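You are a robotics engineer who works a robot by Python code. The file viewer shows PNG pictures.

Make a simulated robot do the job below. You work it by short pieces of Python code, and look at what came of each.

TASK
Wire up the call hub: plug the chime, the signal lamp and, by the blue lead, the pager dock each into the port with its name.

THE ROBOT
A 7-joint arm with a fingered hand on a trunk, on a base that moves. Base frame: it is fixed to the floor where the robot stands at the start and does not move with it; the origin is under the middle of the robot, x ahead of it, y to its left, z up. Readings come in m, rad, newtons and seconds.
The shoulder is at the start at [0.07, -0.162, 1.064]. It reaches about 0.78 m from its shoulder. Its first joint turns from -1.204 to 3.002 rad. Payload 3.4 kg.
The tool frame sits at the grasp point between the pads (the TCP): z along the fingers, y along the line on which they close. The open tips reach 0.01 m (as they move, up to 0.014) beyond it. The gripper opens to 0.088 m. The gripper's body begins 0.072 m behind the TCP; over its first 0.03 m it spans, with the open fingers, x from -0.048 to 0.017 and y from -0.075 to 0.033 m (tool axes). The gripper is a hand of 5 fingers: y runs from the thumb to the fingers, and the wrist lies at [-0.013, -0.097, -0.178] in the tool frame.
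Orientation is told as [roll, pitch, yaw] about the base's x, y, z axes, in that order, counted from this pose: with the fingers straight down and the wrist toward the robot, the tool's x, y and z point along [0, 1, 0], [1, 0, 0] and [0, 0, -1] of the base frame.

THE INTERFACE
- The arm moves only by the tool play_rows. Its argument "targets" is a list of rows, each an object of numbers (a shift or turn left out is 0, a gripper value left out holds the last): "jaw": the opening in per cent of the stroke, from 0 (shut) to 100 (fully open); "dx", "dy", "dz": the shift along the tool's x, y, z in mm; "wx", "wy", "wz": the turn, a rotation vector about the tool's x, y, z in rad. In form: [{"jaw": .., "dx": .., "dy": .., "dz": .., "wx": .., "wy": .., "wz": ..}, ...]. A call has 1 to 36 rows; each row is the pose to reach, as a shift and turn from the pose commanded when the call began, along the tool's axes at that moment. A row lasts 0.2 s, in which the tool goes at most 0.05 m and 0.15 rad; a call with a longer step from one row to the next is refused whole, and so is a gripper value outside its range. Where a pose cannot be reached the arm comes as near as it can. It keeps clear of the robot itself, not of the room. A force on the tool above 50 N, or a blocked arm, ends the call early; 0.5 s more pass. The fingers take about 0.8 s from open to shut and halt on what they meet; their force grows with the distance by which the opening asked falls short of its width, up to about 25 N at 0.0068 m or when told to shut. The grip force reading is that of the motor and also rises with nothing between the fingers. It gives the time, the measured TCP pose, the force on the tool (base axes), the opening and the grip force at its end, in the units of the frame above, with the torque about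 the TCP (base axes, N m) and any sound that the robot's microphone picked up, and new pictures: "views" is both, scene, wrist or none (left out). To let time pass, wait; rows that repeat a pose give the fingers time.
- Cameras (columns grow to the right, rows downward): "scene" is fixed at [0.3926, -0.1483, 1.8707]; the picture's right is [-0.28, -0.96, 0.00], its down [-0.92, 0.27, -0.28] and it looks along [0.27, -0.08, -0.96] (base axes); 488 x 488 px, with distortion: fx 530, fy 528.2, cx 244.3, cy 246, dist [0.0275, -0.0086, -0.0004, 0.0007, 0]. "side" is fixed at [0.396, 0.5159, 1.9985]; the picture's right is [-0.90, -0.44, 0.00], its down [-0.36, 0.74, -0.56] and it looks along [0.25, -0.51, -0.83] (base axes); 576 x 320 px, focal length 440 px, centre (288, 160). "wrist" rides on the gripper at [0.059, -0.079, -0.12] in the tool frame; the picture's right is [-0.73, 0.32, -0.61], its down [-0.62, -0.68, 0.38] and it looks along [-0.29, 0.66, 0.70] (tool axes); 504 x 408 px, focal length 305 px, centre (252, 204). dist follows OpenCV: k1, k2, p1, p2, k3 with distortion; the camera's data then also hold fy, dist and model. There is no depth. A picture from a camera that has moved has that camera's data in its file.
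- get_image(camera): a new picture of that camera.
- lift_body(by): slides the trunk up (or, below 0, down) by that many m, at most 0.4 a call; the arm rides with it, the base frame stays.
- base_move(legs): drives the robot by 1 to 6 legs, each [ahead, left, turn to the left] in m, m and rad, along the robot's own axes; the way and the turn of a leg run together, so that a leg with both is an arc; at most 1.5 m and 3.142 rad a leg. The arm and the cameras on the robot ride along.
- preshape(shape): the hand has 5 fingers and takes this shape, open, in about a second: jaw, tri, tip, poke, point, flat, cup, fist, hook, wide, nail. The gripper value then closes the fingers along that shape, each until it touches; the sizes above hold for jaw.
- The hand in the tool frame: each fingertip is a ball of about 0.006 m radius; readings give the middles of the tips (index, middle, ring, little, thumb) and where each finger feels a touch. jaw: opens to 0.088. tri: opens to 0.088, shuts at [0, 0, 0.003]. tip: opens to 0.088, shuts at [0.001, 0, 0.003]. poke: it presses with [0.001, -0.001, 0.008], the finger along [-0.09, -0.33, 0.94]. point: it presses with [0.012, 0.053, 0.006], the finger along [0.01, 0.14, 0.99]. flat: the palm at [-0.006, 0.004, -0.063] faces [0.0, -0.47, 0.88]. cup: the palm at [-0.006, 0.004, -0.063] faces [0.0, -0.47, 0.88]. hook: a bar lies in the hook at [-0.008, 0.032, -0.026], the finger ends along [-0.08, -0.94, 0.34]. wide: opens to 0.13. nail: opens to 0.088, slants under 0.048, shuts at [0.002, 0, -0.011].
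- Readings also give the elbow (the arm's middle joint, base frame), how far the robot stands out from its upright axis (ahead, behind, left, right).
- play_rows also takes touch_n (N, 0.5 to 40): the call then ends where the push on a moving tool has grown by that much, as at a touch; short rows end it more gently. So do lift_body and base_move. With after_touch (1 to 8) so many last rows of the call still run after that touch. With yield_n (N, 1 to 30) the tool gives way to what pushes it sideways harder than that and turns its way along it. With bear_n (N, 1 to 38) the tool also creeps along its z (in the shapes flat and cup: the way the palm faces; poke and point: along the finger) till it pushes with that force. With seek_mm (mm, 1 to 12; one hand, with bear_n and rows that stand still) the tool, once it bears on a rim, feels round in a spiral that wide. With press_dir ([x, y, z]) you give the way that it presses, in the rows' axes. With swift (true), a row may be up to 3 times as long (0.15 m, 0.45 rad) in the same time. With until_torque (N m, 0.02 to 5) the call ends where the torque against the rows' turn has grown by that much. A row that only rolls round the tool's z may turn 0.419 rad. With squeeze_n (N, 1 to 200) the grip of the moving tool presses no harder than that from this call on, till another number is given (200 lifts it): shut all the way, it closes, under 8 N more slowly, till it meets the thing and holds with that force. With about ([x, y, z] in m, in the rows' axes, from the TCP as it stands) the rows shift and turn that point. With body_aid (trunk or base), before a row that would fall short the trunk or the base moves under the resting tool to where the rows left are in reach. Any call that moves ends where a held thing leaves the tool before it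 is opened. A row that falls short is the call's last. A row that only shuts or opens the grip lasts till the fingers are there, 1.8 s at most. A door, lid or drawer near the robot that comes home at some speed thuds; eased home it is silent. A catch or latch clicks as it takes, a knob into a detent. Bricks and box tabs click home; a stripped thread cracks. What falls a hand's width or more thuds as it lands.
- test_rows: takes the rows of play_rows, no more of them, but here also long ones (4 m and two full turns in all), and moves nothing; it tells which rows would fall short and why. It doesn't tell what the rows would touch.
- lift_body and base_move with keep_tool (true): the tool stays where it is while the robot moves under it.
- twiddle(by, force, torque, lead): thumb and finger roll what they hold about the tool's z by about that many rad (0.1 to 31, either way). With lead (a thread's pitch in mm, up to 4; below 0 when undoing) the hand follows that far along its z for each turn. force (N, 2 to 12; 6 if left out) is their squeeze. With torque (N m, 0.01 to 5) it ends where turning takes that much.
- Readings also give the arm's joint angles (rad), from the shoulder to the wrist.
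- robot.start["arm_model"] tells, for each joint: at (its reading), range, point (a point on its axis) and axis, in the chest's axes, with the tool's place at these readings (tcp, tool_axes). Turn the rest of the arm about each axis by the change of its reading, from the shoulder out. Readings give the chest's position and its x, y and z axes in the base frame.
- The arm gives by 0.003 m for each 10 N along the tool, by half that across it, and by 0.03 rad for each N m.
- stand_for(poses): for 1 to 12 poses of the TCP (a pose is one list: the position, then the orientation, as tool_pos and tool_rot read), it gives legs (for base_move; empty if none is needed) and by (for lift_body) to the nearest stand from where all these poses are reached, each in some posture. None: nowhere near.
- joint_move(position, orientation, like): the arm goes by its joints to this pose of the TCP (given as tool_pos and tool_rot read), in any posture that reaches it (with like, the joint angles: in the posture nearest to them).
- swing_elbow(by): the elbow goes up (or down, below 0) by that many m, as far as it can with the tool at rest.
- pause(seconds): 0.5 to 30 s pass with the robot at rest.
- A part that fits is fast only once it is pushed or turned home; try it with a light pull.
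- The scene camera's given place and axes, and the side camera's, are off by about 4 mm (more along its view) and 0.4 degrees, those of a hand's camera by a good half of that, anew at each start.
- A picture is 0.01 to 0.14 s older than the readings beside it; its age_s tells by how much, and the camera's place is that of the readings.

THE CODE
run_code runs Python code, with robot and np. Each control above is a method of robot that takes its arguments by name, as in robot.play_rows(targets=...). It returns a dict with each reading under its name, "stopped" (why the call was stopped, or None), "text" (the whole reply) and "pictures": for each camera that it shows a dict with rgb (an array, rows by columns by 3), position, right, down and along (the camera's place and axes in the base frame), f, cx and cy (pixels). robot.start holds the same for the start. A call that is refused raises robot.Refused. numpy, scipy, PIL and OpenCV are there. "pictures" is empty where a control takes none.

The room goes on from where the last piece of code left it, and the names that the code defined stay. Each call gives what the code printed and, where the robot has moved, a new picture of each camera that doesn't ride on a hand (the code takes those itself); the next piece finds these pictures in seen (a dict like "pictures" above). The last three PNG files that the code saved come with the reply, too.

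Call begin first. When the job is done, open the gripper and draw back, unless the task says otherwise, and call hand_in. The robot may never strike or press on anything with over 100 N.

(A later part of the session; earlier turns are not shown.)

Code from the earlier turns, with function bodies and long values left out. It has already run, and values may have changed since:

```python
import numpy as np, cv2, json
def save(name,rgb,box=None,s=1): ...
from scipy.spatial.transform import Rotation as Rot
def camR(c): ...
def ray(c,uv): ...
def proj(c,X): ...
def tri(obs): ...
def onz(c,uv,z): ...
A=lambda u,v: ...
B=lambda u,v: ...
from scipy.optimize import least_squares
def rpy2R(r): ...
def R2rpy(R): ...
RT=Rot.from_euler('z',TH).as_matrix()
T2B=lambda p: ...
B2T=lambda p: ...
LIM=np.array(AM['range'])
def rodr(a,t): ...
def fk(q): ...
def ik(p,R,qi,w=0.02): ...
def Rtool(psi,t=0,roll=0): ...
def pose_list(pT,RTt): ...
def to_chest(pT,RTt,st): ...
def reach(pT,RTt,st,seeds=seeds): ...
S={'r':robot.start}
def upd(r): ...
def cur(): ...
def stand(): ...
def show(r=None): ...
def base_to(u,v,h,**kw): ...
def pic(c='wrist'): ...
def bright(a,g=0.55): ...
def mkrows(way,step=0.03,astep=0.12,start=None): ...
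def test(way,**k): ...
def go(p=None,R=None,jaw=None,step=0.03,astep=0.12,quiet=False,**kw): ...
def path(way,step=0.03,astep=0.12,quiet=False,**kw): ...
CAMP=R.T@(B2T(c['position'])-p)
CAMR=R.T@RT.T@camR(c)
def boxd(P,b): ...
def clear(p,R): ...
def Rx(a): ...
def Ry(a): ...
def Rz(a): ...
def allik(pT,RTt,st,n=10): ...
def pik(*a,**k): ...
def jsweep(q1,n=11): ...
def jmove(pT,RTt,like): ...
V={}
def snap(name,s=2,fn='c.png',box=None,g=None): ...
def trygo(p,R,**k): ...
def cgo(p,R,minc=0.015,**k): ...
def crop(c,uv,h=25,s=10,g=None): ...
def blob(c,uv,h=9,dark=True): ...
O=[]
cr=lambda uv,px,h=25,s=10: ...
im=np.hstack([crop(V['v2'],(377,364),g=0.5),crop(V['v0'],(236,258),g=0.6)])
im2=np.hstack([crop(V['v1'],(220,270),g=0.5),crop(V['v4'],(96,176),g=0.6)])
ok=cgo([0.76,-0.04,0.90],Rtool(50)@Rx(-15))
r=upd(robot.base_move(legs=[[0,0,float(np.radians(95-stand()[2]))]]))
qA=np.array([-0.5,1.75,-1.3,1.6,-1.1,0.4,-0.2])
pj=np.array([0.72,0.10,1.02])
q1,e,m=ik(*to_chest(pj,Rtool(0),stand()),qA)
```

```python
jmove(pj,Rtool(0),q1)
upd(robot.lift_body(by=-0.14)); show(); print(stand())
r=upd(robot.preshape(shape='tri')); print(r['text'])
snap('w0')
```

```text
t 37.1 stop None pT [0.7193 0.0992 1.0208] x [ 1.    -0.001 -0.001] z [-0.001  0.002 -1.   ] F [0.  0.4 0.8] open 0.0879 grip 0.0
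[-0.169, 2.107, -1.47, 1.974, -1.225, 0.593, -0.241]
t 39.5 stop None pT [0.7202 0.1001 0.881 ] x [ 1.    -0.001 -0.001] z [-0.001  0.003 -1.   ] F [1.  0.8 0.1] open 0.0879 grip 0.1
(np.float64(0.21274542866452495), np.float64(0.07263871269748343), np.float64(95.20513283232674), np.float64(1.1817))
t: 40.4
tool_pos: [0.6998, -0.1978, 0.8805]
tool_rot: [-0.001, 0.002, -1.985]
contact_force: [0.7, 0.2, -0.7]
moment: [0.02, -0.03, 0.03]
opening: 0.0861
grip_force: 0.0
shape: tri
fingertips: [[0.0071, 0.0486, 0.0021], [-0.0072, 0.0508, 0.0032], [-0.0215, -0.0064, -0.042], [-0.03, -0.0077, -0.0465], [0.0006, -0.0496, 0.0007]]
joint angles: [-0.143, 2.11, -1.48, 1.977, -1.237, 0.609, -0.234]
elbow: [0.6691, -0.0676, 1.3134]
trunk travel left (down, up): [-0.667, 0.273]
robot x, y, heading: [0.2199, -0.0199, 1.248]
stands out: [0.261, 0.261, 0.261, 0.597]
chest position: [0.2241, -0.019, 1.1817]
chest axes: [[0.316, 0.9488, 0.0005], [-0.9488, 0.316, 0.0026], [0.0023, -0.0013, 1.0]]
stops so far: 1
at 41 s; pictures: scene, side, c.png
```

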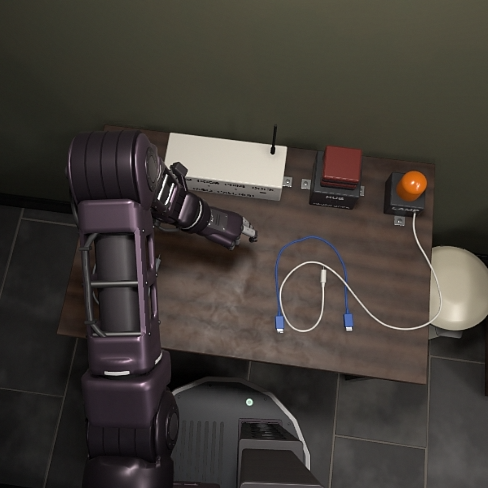

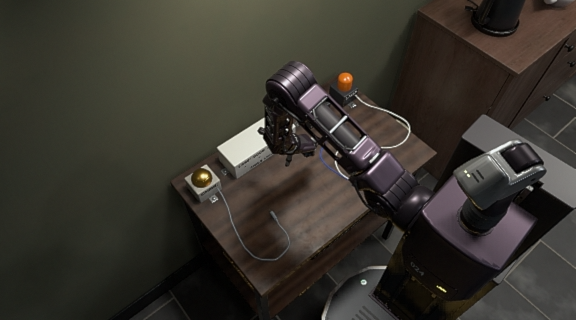

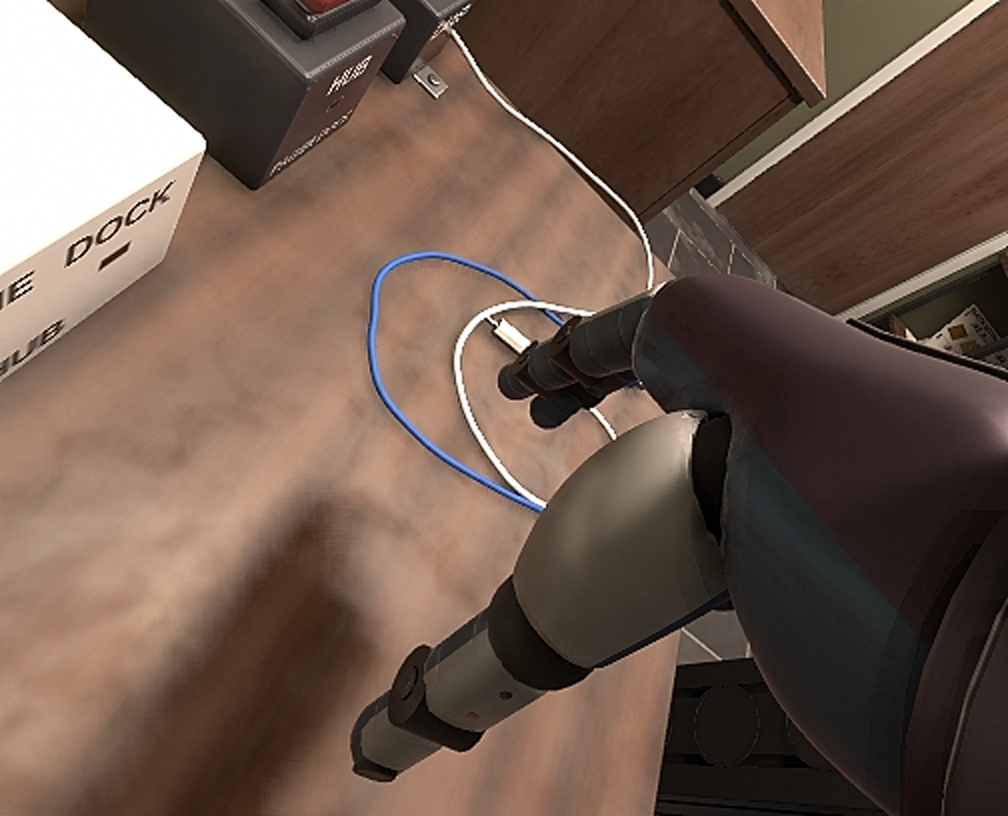

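```python
S['cmd']=(np.array([0.72,0.10,0.88]),Rtool(0))
KEYS=('t','tool_pos','tool_rot','contact_force','moment','opening','grip_force','shape','fingertips','joint angles','elbow','trunk travel left (down, up)','robot x, y, heading','stands out','chest position','chest axes','stops so far')
def extra(r): return [l for l in r['text'].split('\n') if l.split(':')[0] not in KEYS and not l.startswith('joints allow')]
def test(way,**k):
    rows=mkrows(way,step=0.03,astep=0.12,start=S['cmd']); return robot.test_rows(targets=rows[:36])['text']
def rowpose(row,start):
    p0,Rs=start
    return p0+Rs@np.array([row.get('dx',0),row.get('dy',0),row.get('dz',0)])/1000, Rs@Rot.from_rotvec([row.get('wx',0),row.get('wy',0),row.get('wz',0)]).as_matrix()
def play(rows,quiet=False,**kw):
    r=upd(robot.play_rows(targets=rows,**kw)); ex=extra(r)
    special=any(k in kw for k in ('bear_n','yield_n','seek_mm'))
    if r['stopped'] or special or any('short' in l or 'measured one' in l for l in ex): S['cmd']=cur(); S['sync']=False
    else: S['cmd']=rowpose(rows[-1],S['cmd'])
    if not quiet: show(r)
    if ex: print('  >>',ex)
    return r
def path(way,step=0.03,astep=0.12,quiet=False,hold=0,**kw):
    rows=mkrows(way,step,astep,start=S['cmd']); rows+= [dict(rows[-1])]*hold
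    assert len(rows)<=36,len(rows)
    return play(rows,quiet,**kw)
def go(p=None,R=None,jaw=None,step=0.03,astep=0.12,quiet=False,**kw):
    return path([(p,R,jaw)],step,astep,quiet,**kw)
def campose(c):
    Rc=RT.T@camR(c); R=Rc@CAMR.T; return B2T(c['position'])-R@CAMP,R
CAMP=np.array([0.059,-0.079,-0.12])
def snap(name,s=2,fn='c.png',box=None,g=None):
    r=upd(robot.pause(seconds=0.5)); c=pic(); p,R=cur()
    c['p']=p;c['R']=R;c['cmd']=S['cmd']; c['r']=r; V[name]=c
    if fn: save(fn,c['rgb'] if g is None else bright(c['rgb'],g),box,s)
    pc,Rc=campose(c); print(name,'meas-cmd',((p-S['cmd'][0])*1000).round(1),'cam-cmd',((pc-S['cmd'][0])*1000).round(1),'rot meas',(Rot.from_matrix(R@S['cmd'][1].T).as_rotvec()*1000).round(1),'rot cam',(Rot.from_matrix(Rc@S['cmd'][1].T).as_rotvec()*1000).round(1))
    return c
snap('w0',fn=None)
if cgo([0.77,0.17,0.80],Rtool(0,20),jaw=30): snap('w1',fn='a.png'); print(S['r']['fingertips'],S['r']['joint angles'])
if cgo([0.77,0.03,0.80],Rtool(0,20)): snap('w2',fn='b.png')
if cgo([0.77,-0.11,0.80],Rtool(0,20)): snap('w3',fn='c.png')
```

```text
w0 meas-cmd [0.3 0.2 0.5] cam-cmd [ 0.4 -0.1 -0.4] rot meas [ 3.   1.  -0.6] rot cam [3.1 0.4 0.1]
t 42.6 stop None pT [0.7711 0.1706 0.8009] x [ 0.939 -0.002  0.343] z [ 0.343 -0.003 -0.939] F [-0.1 -0.5 -0.5] open 0.0286 grip 2.6
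w1 meas-cmd [0.7 0.5 0.6] cam-cmd [0.7 0.4 0.6] rot meas [-0.  -0.9 -2.6] rot cam [-2.7  1.  -1.5]
[[0.0072, 0.0188, 0.0039], [-0.0072, 0.0189, 0.0025], [-0.0205, -0.006, -0.0476], [-0.0305, -0.0073, -0.0516], [-0.0008, -0.0201, 0.0027]] [-0.344, 1.799, -1.035, 1.751, -1.724, 0.894, 0.45]
t 45.2 stop None pT [0.7708 0.0285 0.7999] x [ 0.939 -0.002  0.343] z [ 0.343 -0.001 -0.939] F [ 0.  -0.3 -0.3] open 0.0242 grip 0.1
w2 meas-cmd [ 0.9 -1.4  0. ] cam-cmd [-0.2 -2.1 -1.7] rot meas [-0.  -0.9 -2.6] rot cam [-0.9  0.8 -2.3]
t 49.4 stop None pT [ 0.7698 -0.1119  0.7996] x [0.94 0.   0.34] z [ 0.34  0.   -0.94] F [-0.9 -0.   0.2] open 0.0242 grip 0.1
w3 meas-cmd [ 0.1 -2.3 -0.6] cam-cmd [ 0.  -2.3 -0. ] rot meas [ 0.   1.1 -1.6] rot cam [-1.4 -0.2 -0.8]
at 50 s; pictures: scene, side, a.png, b.png, c.png
```

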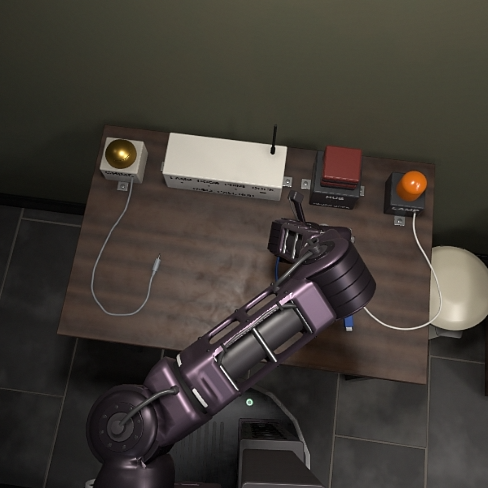

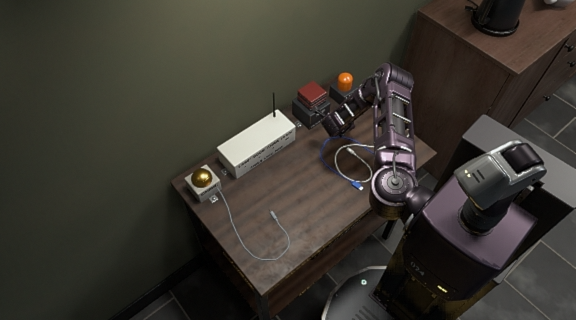

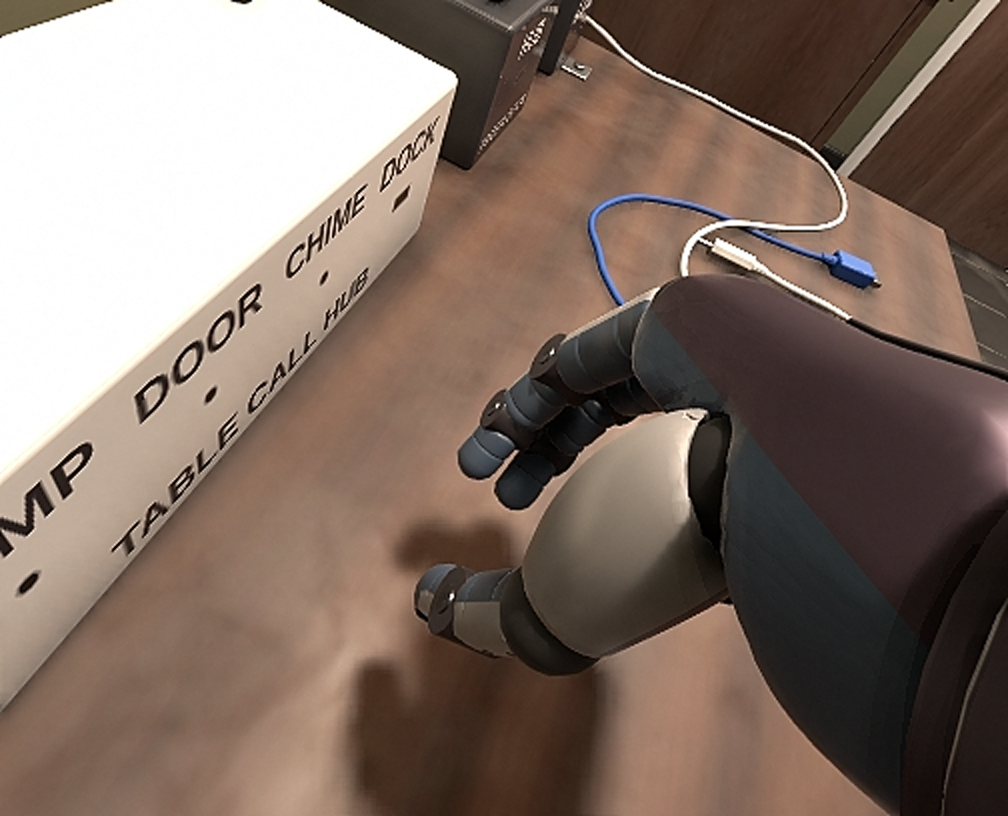

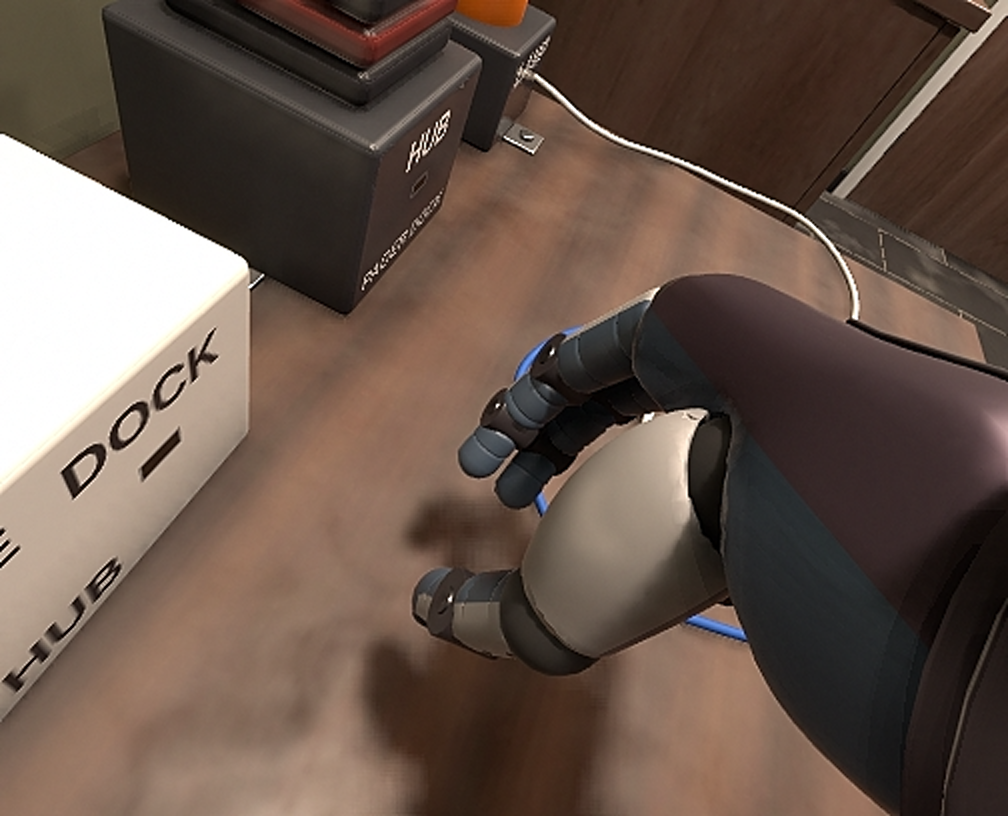

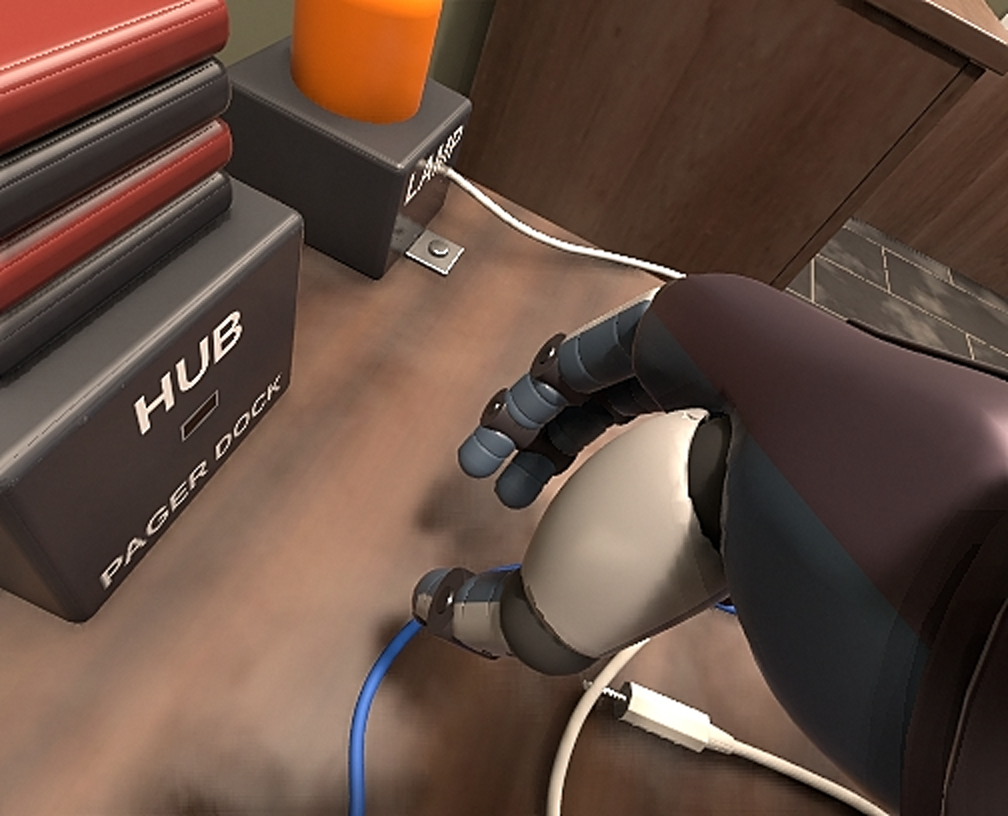

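```python
for vn,nm,uv,h in [('w0','p4',(57,128),11),('w1','p1',(14,291),10),('w1','p2',(105,197),7),('w1','p3',(162,138),6),('w1','p4',(200,99),8),('w2','p4',(80,227),15)]:
    b=blob(V[vn],uv,h); O.append((vn,nm,b)); print(vn,nm,b)
im=np.vstack([np.hstack([crop(V['w2'],(209,91),g=0.5),crop(V['w3'],(99,207),g=0.5)]),np.hstack([crop(V['w0'],(167,51),g=0.5),crop(V['w3'],(322,354),h=50,s=5)])])
save('a.png',im)
if cgo([0.685,-0.115,0.80],Rtool(0,0)): snap('w4',fn='b.png')
if cgo([0.67,-0.16,0.78],Rtool(0,0)): snap('w5',fn='c.png')
```

```text
w0 p4 [ 56.6705 127.6596]
w1 p1 [ 13.739  291.2149]
w1 p2 [104.9238 197.0636]
w1 p3 [161.5918 138.5436]
w1 p4 [200.1756  98.7071]
w2 p4 [ 79.702  226.9656]
t 51.0 stop None pT [ 0.6852 -0.116   0.7999] x [ 1.    -0.003  0.002] z [ 0.002  0.002 -1.   ] F [ 0.3 -0.7 -0.5] open 0.0242 grip 0.1
w4 meas-cmd [-0.1 -0.9  0.1] cam-cmd [ 1.2 -1.5  1.8] rot meas [-3.   1.  -1.6] rot cam [-3.   0.9 -0.5]
would fall short: row 1, 2 (row 1: joint 2, 3 at its end (1 is at the shoulder); short by 0.026 m and 0.0 rad; another posture of the arm reaches the last pose; with body_aid the robot looks for a place from which the rows are in reach)
at 52 s; pictures: scene, side, a.png, b.png
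```

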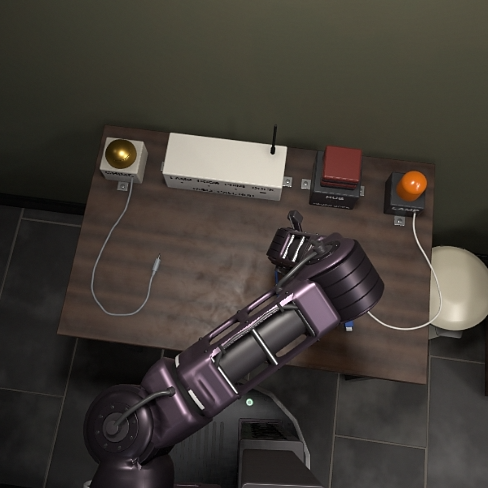

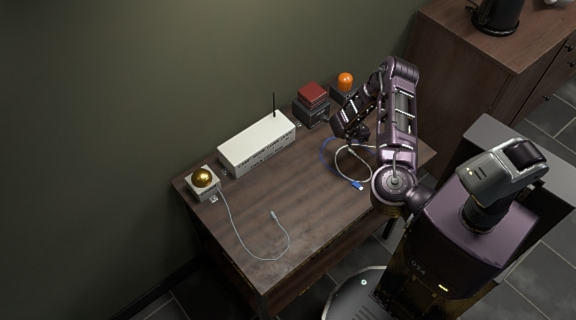

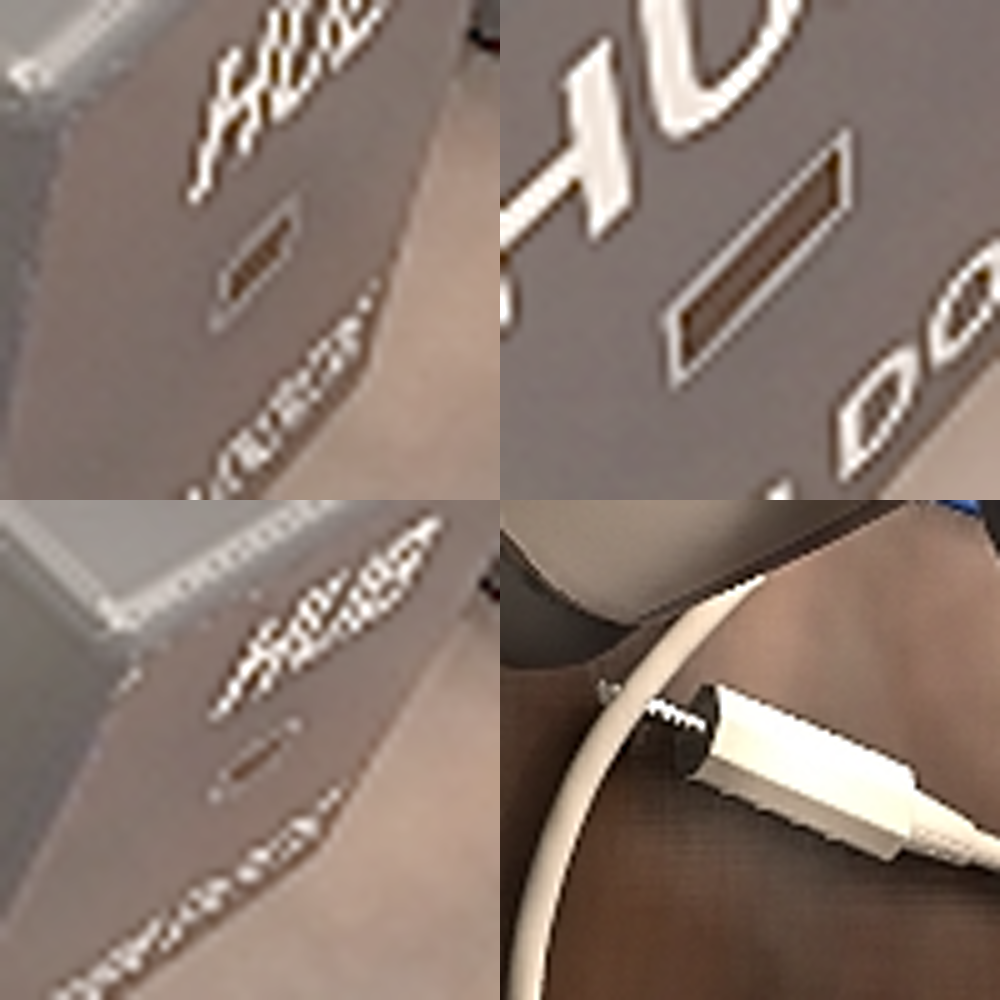

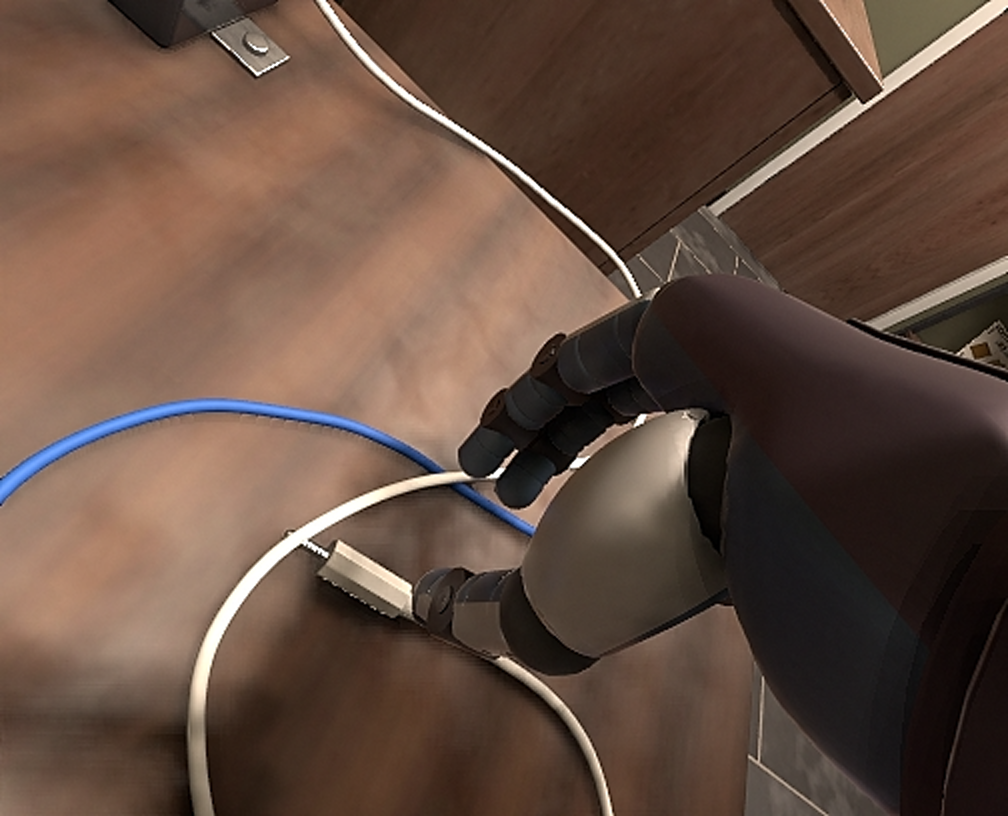

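```python
print(S['r']['joint angles'],S['r']['elbow'],stand())
O+= [('w2','d',np.array(cr((209,91),(257,261)))),('w3','d',np.array(cr((99,207),(260,259)))),('w0','d',np.array(cr((167,51),(256,261))))]
def vpose(c):
    pc,Rc=campose(c); return (pc+c['p'])/2, Rot.from_matrix([Rc,c['R']]).mean().as_matrix()
def projT(Xt,m):   # point in tool frame -> pixel (index convention)
    Xc=(np.atleast_2d(Xt)-(CAMP+m[:3]))@(CAMR@Rot.from_rotvec(m[3:6]).as_matrix())
    return (Xc[:,:2]/Xc[:,2:]*304.8+[251.5,203.5]).squeeze()
def BA(O,extraobs=[]):
    vs=sorted({o[0] for o in O}); ns=sorted({o[1] for o in O})
    X0=[B2T(tri([(V[vn],uv) for vn,n,uv in O if n==nm])[0]) for nm in ns]
    VP={v:vpose(V[v]) for v in vs}
    def f(x,pr=False):
        m=x[:6]; X=dict(zip(ns,x[6:6+3*len(ns)].reshape(-1,3))); D=dict(zip(vs,x[6+3*len(ns):].reshape(-1,6)))
        res=[m[:3]/0.0025,m[3:]/0.0045]
        for v in vs: res+= [D[v][:3]/0.0005,D[v][3:]/0.001]
        for vn,nm,uv in O:
            p,R=VP[vn]; p=p+D[vn][:3]; R=Rot.from_rotvec(D[vn][3:]).as_matrix()@R
            e=projT(R.T@(X[nm]-p),m)-uv; res.append(e/0.3)
            if pr: print(vn,nm,e.round(2),(D[vn][:3]*1000).round(1))
        for Xt,uv,sg in extraobs: res.append((projT(Xt,m)-uv)/sg)
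        return np.concatenate(res)
    s=least_squares(f,np.r_[np.zeros(6),np.ravel(X0),np.zeros(6*len(vs))],x_scale=1e-3)
    sd=np.sqrt(np.diag(np.linalg.inv(s.jac.T@s.jac)))
    print('cost',2*s.cost,'dof',len(s.fun)-len(s.x),'mount',s.x[:6]*1000,'sd',sd[:6]*1000)
    X=dict(zip(ns,s.x[6:6+3*len(ns)].reshape(-1,3)))
    for i,n in enumerate(ns): print(n,X[n],(sd[6+3*i:9+3*i]*1000).round(1))
    return s.x[:6],X,f,s
MT,PX,f_,s_=BA(O); f_(s_.x,True)
def overlay(c,Xs,box,s=8,g=0.6,tool=False,rad=None,fn='a.png'):
    a=cv2.resize(bright(c['rgb'],g)[box[1]:box[3],box[0]:box[2]],None,fx=s,fy=s,interpolation=cv2.INTER_CUBIC)
    p,R=vpose(c)
    for X in Xs:
        Xt=np.array(X) if tool else R.T@(np.array(X)-p); uv=projT(Xt,MT); q=(uv-box[:2]+.5)*s-.5
        cv2.circle(a,tuple(int(round(t)) for t in q),2,(255,0,0),-1)
        if rad: cv2.circle(a,tuple(int(round(t)) for t in q),int(rad*304.8/((Xt-CAMP)@CAMR[:,2])*s),(0,255,0),1)
    if fn: save(fn,a)
    return a
ft=np.array(V['w3']['r']['fingertips'])
overlay(V['w3'],ft[[0,1,4]],(190,200,300,330),tool=True,rad=0.006)
```

```text
[1.36, 2.557, -2.574, 1.761, -2.108, 0.997, -0.377] [0.4931, -0.2958, 1.2117] (np.float64(0.21212230621884728), np.float64(0.07181912840182327), np.float64(95.20513283232674), np.float64(1.1873))
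cost 9.815114548847372 dof 27 mount [-1.1361  1.1733  0.9968 -0.2806 -2.1124  1.8479] sd [0.558  0.5386 1.3476 2.0618 2.63   1.7274]
d [ 0.8501 -0.114   0.781 ] [0.7 0.5 1.2]
p1 [0.8531 0.2215 0.7802] [0.7 0.6 1.3]
p2 [0.8526 0.1614 0.7803] [0.7 0.5 1.2]
p3 [0.852  0.1013 0.7805] [0.7 0.4 1.2]
p4 [0.8515 0.0413 0.7806] [0.6 0.4 1.2]
v0 p1 [ 0.02 -0.  ] [ 0.   0.5 -0.2]
v0 p2 [-0. -0.] [ 0.   0.5 -0.2]
v0 p3 [-0.06 -0.03] [ 0.   0.5 -0.2]
v0 p4 [-0.14 -0.04] [ 0.   0.5 -0.2]
v1 p3 [0.08 0.03] [ 0.1 -0.7  0.1]
v1 p4 [0.05 0.03] [ 0.1 -0.7  0.1]
v2 p1 [0. 0.] [ 0.  -0.1  0.2]
v2 p2 [0.03 0.  ] [ 0.  -0.1  0.2]
v2 p3 [-0.02 -0.06] [ 0.  -0.1  0.2]
v3 d [-0.08 -0.01] [-0.   0.3 -0.2]
v4 d [-0.01  0.05] [-0.1 -0.  -0.1]
v2 d [0.04 0.03] [ 0.  -0.1  0.2]
w0 p4 [ 0.07 -0.1 ] [ 0.  -0.2  0. ]
w1 p1 [0.   0.02] [-0.5  0.3 -0.4]
w1 p2 [-0.01  0.03] [-0.5  0.3 -0.4]
w1 p3 [0.03 0.07] [-0.5  0.3 -0.4]
w1 p4 [0.03 0.03] [-0.5  0.3 -0.4]
w2 p4 [-0.04  0.03] [0.4 0.1 0.3]
w2 d [-0.02 -0.14] [0.4 0.1 0.3]
w3 d [ 0.02 -0.03] [-0.  -0.2  0.1]
w0 d [-0.07  0.07] [ 0.  -0.2  0. ]
at 52 s; pictures: a.png
```

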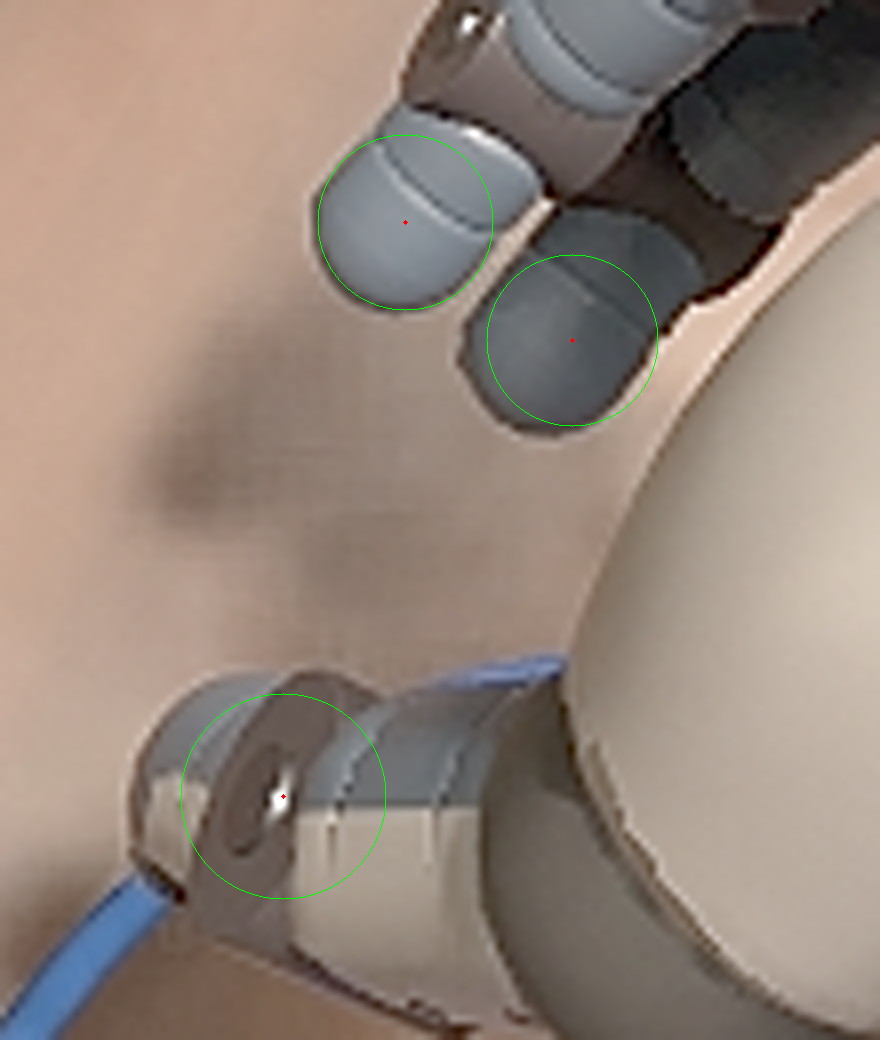

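```python
def grid(c,box,s=8,g=0.8,step=10):
    a=cv2.resize(bright(c['rgb'],g)[box[1]:box[3],box[0]:box[2]],None,fx=s,fy=s,interpolation=cv2.INTER_CUBIC)
    for u in range((box[0]//step+1)*step,box[2],step):
        x=int((u-box[0]+.5)*s); cv2.line(a,(x,0),(x,8),(0,255,0),1); cv2.putText(a,str(u),(x-14,22),0,0.4,(0,255,0),1)
    for v in range((box[1]//step+1)*step,box[3],step):
        y=int((v-box[1]+.5)*s); cv2.line(a,(0,y),(8,y),(0,255,0),1); cv2.putText(a,str(v),(10,y+4),0,0.4,(0,255,0),1)
    return a
save('a.png',grid(V['w3'],(280,325,390,395),10,1.2))
save('b.png',grid(V['w4'],(130,255,240,325),10,0.9))
```

```text
at 52 s; pictures: a.png, b.png
```

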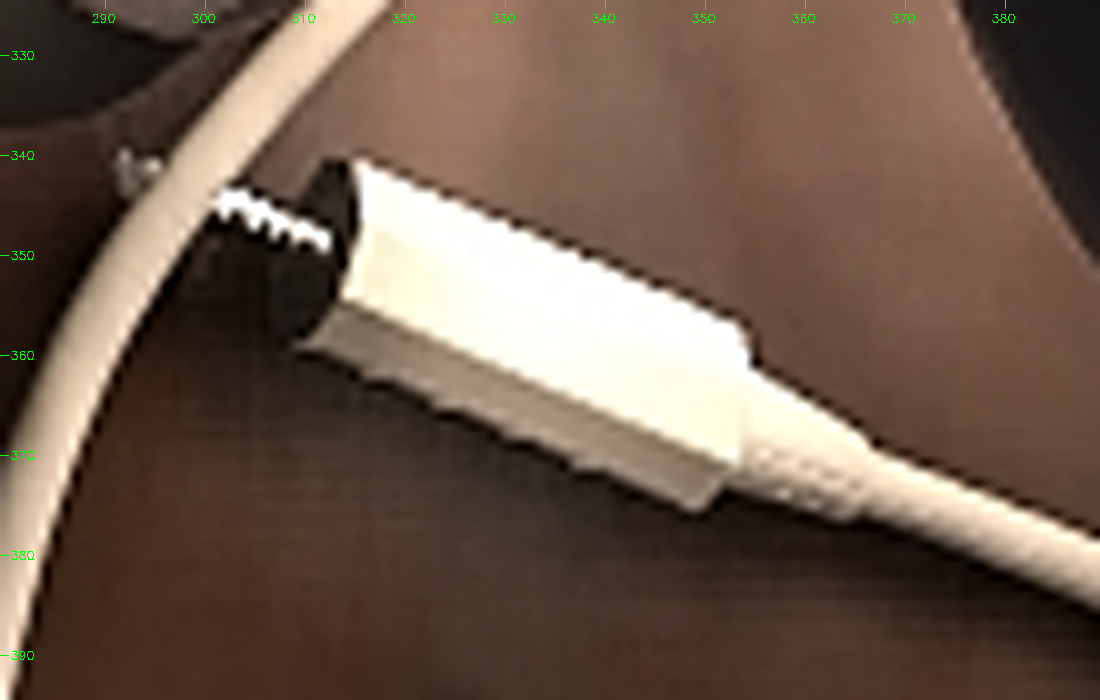

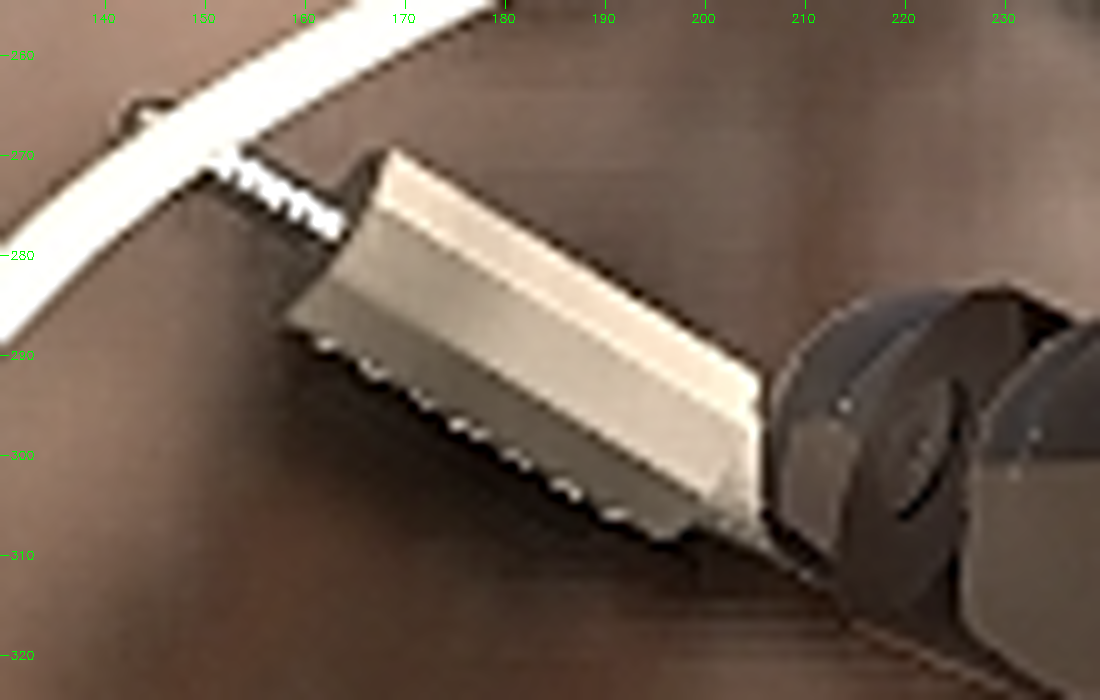

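```python
def wray(c,uv):
    p,R=vpose(c); d=np.r_[(np.array(uv)-[251.5,203.5])/304.8,1]
    d=R@CAMR@Rot.from_rotvec(MT[3:]).as_matrix()@d
    return p+R@(CAMP+MT[:3]),d/np.linalg.norm(d)
def wproj(c,X):
    p,R=vpose(c); return projT((np.atleast_2d(X)-p)@R,MT)
def wtri(obs):
    A_=np.zeros((3,3));b=np.zeros(3)
    for c,uv in obs:
        o,v=wray(c,uv); M=np.eye(3)-np.outer(v,v); A_+=M;b+=M@o
    X=np.linalg.solve(A_,b); return X,[np.round(wproj(c,X)-uv,1) for c,uv in obs]
def wonz(c,uv,z):
    o,v=wray(c,uv); return o+v*(z-o[2])/v[2]
for nm,a,b in [('FTR',(315.3,340.5),(168.5,269.7)),('FTL',(316,347),(167,275.2)),('FSU',(313.8,354.3),(162.2,282.2)),('FSL',(309.6,359.2),(158,286.3)),('RSL',(349,375.6),(195.5,308.7)),('RSU',(353.3,371),(200,305)),('tip',(290.8,342),(141.5,266))]:
    print(nm,*wtri([(V['w3'],a),(V['w4'],b)]))
print(test([([0.69,-0.113,0.745],Rtool(-5))]))
for z in (1.0,1.06,1.12,1.18):
    print(z); pik([0.69,-0.113,0.745],Rtool(-5),stand()[:3]+(z,),n=6)
```

```text
FTR [ 0.7031 -0.1137  0.7507] [array([-0.1,  0.4]), array([ 0.3, -0.3])]
FTL [ 0.7026 -0.1096  0.7524] [array([-0.1,  0.1]), array([ 0.1, -0.1])]
FSU [ 0.7026 -0.1053  0.7511] [array([-0.1,  0.3]), array([ 0.2, -0.3])]
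FSL [ 0.7022 -0.1038  0.7456] [array([ 0. , -0.1]), array([-0.1,  0.1])]
RSL [ 0.6756 -0.1048  0.747 ] [array([-0.1,  0.2]), array([ 0.1, -0.2])]
RSU [ 0.6759 -0.1065  0.7516] [array([-0.2,  0.5]), array([ 0.3, -0.5])]
tip [ 0.7167 -0.108   0.7464] [array([ 0. , -0.1]), array([-0.1,  0.1])]
would fall short: row 1, 2 (row 1: joint 2, 3 at its end (1 is at the shoulder); short by 0.026 m and 0.035 rad; another posture of the arm reaches the last pose; with body_aid the robot looks for a place from which the rows are in reach)
fingertips at the last pose, as now bent (base frame): [[0.583, -0.401, 0.742], [0.571, -0.394, 0.742], [0.571, -0.365, 0.791], [0.563, -0.36, 0.797], [0.596, -0.363, 0.742]]
1.0
    0.57 [ 2.    1.32  1.53  1.94 -1.59 -0.54  0.09] [0.67 0.23 1.02]
    0.18 [ 0.09  2.06 -2.39  1.94 -0.2   0.09 -1.57] [0.65 0.15 1.12]
    0.0 [ 2.43  1.3   1.21  1.93  1.43  0.41 -3.  ] [0.67 0.21 1.05]
    0.0 [ 0.95  1.2   2.25  1.94  1.71  0.91 -3.  ] [0.66 0.25 0.93]
1.06
    0.62 [-0.53  1.74 -1.94  1.86 -1.55 -0.24  0.03] [0.67 0.19 1.09]
    0.0 [ 0.71  2.19 -2.57  1.86 -1.67  0.45 -0.26] [0.64 0.05 1.17]
    0.0 [ 0.51  0.96  2.57  1.86 -1.23 -1.07  0.28] [0.62 0.24 0.9 ]
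1.12
    0.02 [-0.44  1.61 -1.9   1.75  1.84  0.14  2.98] [0.68 0.17 1.11]
    0.0 [ 1.3   2.49 -2.57  1.74 -1.97  0.96 -0.36] [ 0.58 -0.06  1.16]
    0.0 [2.29 1.54 1.64 1.75 1.84 0.16 3.  ] [0.68 0.17 1.11]
    0.0 [ 0.26  0.65  2.57  1.74 -1.03 -1.23  0.54] [0.56 0.21 0.89]
1.18
    0.66 [-0.49  1.46 -1.76  1.57 -1.43 -0.04  0.02] [0.67 0.15 1.13]
    0.63 [ 2.34  1.69  1.74  1.57 -0.6  -0.   -0.85] [0.67 0.14 1.13]
    0.03 [ 0.16  0.48  2.53  1.57 -0.92 -1.22  0.77] [0.52 0.19 0.91]
at 52 s; pictures: scene, side
```

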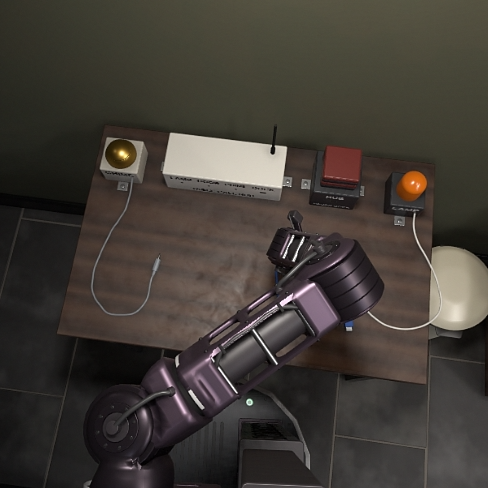

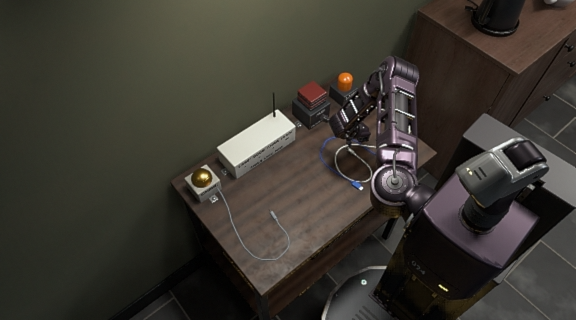

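```python
def jmove(pT,RTt,like):
    pl=pose_list(pT,RTt); r=upd(robot.joint_move(position=pl[:3],orientation=pl[3:],like=[float(x) for x in like])); S['cmd']=(np.array(pT,float),RTt); show(); print(r['joint angles'],extra(r)); return r
def lift(by,**k):
    r=upd(robot.lift_body(by=by,**k))
    if not k.get('keep_tool'): S['cmd']=(S['cmd'][0]+[0,0,by],S['cmd'][1])
    if r['stopped']: S['cmd']=cur()
    show(); print(extra(r)); return r
lift(0.06)
pj=np.array([0.69,-0.11,0.87])
q1,e,m=ik(*to_chest(pj,Rtool(2.5),stand()),np.array([-0.3,1.7,-1.9,1.8,-1.4,0.1,0])); print(q1,e,m)
jsweep(q1,6)
```

```text
t 52.8 stop None pT [ 0.6857 -0.1158  0.8599] x [ 1.     0.    -0.001] z [-0.001 -0.003 -1.   ] F [-0.  -1.2  0.6] open 0.0242 grip 0.1
[]
[-0.5001  1.6274 -1.8536  1.8078 -0.739  -0.2031 -0.825 ] 4.5180837819670335e-05 0.6518284974473546
0.0 [ 0.69 -0.12  0.86] [ 0.57 -0.08  1.27] [('table', 0.123), ('stack', 0.151)]
0.2 [ 0.74 -0.08  0.92] [ 0.61 -0.01  1.34] [('stack', 0.12), ('dock', 0.138)]
0.4 [ 0.76 -0.04  0.93] [0.64 0.07 1.36] [('stack', 0.105), ('dock', 0.133)]
0.6 [ 0.75 -0.02  0.91] [0.66 0.14 1.34] [('stack', 0.103), ('dock', 0.121)]
0.8 [ 0.72 -0.04  0.88] [0.67 0.18 1.29] [('dock', 0.125), ('stack', 0.126)]
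1.0 [ 0.69 -0.11  0.87] [0.68 0.17 1.23] [('table', 0.131), ('dock', 0.156)]
at 53 s; pictures: scene, side
```

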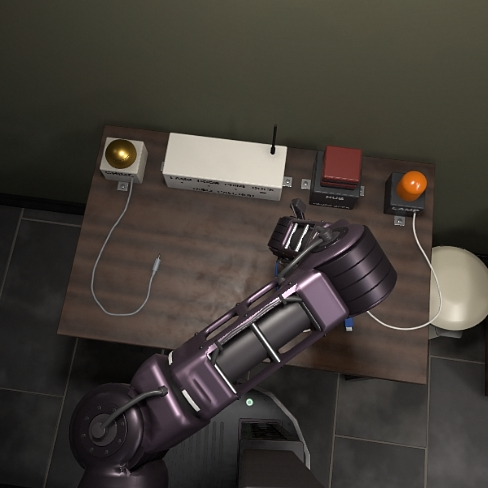

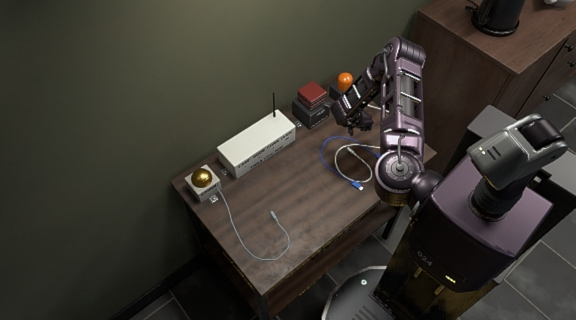

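```python
def ikp(pT,RTt,st,qi,j,val):
    p,R=to_chest(pT,RTt,st)
    def f(q):
        a,b,_=fk(q); return np.r_[(a-p)*10,Rot.from_matrix(b@R.T).as_rotvec()*2,0.1*(q[j]-val)]
    s=least_squares(f,np.clip(qi,LIM[:,0]+1e-3,LIM[:,1]-1e-3),bounds=(LIM[:,0],LIM[:,1]),max_nfev=80); return s.x,np.linalg.norm(s.fun[:6])
pj=np.array([0.69,-0.11,0.88])
q1,e=ikp(pj,Rtool(2.5),stand(),np.array([-0.1,2.0,-2.0,1.9,-1.5,0.3,-0.1]),5,0.3); print(q1,e)
jmove(pj,Rtool(2.5),q1)
lift(-0.09); print(stand())
print(test([([0.688,-0.1094,0.748],Rtool(2.5)),([0.66,-0.11,0.75],None),([0.66,-0.11,0.83],None),([0.78,0.2215,0.80],Rtool(-0.5)),([0.835,0.2215,0.78],None)]))
```

```text
[ 0.3089  1.7287 -2.5656  1.829  -0.2161 -0.1395 -1.4531] 0.004426743858836598
t 55.3 stop None pT [ 0.6904 -0.1104  0.879 ] x [ 0.999  0.043 -0.001] z [-0.001 -0.    -1.   ] F [-0.3 -0.  -0.4] open 0.0243 grip 0.1
[0.25, 1.682, -2.541, 1.817, -0.433, -0.166, -1.199] []
t 56.9 stop None pT [ 0.6904 -0.1096  0.79  ] x [0.999 0.043 0.001] z [ 0.001 -0.002 -1.   ] F [ 0.3 -1.1  0.9] open 0.0243 grip 0.1
[]
(np.float64(0.2124997479601859), np.float64(0.07220323480881916), np.float64(95.20513283232674), np.float64(1.1543))
every row is in reach
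fingertips at the last pose, as now bent (base frame): [[0.852, -0.153, 0.777], [0.839, -0.147, 0.777], [0.837, -0.119, 0.826], [0.828, -0.114, 0.832], [0.862, -0.115, 0.777]]
at 57 s; pictures: scene, side
```

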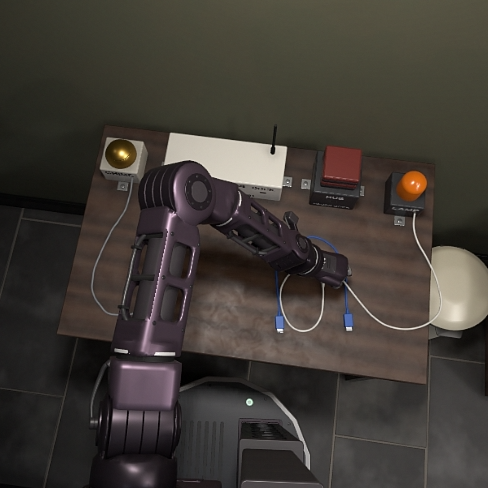

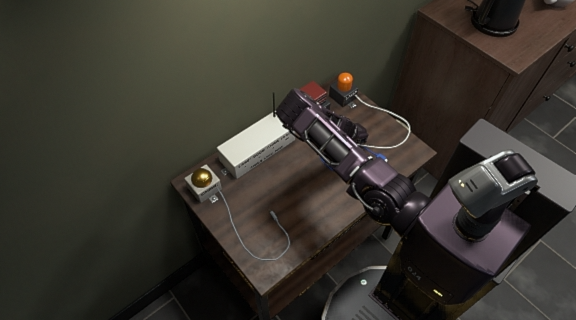

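```python
for uv in [(135,279),(150,267),(175,255),(200,244),(225,239)]: print(wonz(V['w4'],uv,0.749))
Rg=Rtool(2.5,6)
go([0.686,-0.1095,0.775],Rg,jaw=23,hold=3)
c=snap('g0'); ft=np.array(c['r']['fingertips']); print(ft,c['r']['opening'])
p,R=vpose(c); tips=p+ft[[0,1,4]]@R.T; print(tips); land=tips.copy(); land[:,2]=0.747
overlay(c,list(land)+[[0.7026,-0.1088,0.7465],[0.7167,-0.108,0.7464],[0.676,-0.11,0.747]],(130,200,290,340),s=6,rad=0.006)
```

```text
[ 0.7161 -0.099   0.749 ]
[ 0.7128 -0.1093  0.749 ]
[ 0.7041 -0.1243  0.749 ]
[ 0.6936 -0.141   0.749 ]
[ 0.6794 -0.1563  0.749 ]
t 58.2 stop None pT [ 0.6876 -0.1091  0.7746] x [0.994 0.043 0.103] z [ 0.103  0.002 -0.995] F [-0.5 -0.2  0.7] open 0.0198 grip 0.1
  >> ['mean force: [0.1, -0.02, -0.24]']
g0 meas-cmd [ 1.6  0.4 -0.4] cam-cmd [ 0.8 -0.6 -0.6] rot meas [-2.1  1.6 -0.2] rot cam [-1.4  0.6 -0.5]
[[ 0.0062  0.016   0.0024]
 [-0.007   0.0159  0.0029]
 [-0.0203 -0.0053 -0.0465]
 [-0.0308 -0.0061 -0.0525]
 [ 0.     -0.0168  0.0022]] 0.0203
[[ 0.6943 -0.1253  0.7728]
 [ 0.6812 -0.1258  0.7709]
 [ 0.6867 -0.0928  0.7723]]
at 59 s; pictures: scene, side, c.png, a.png
```

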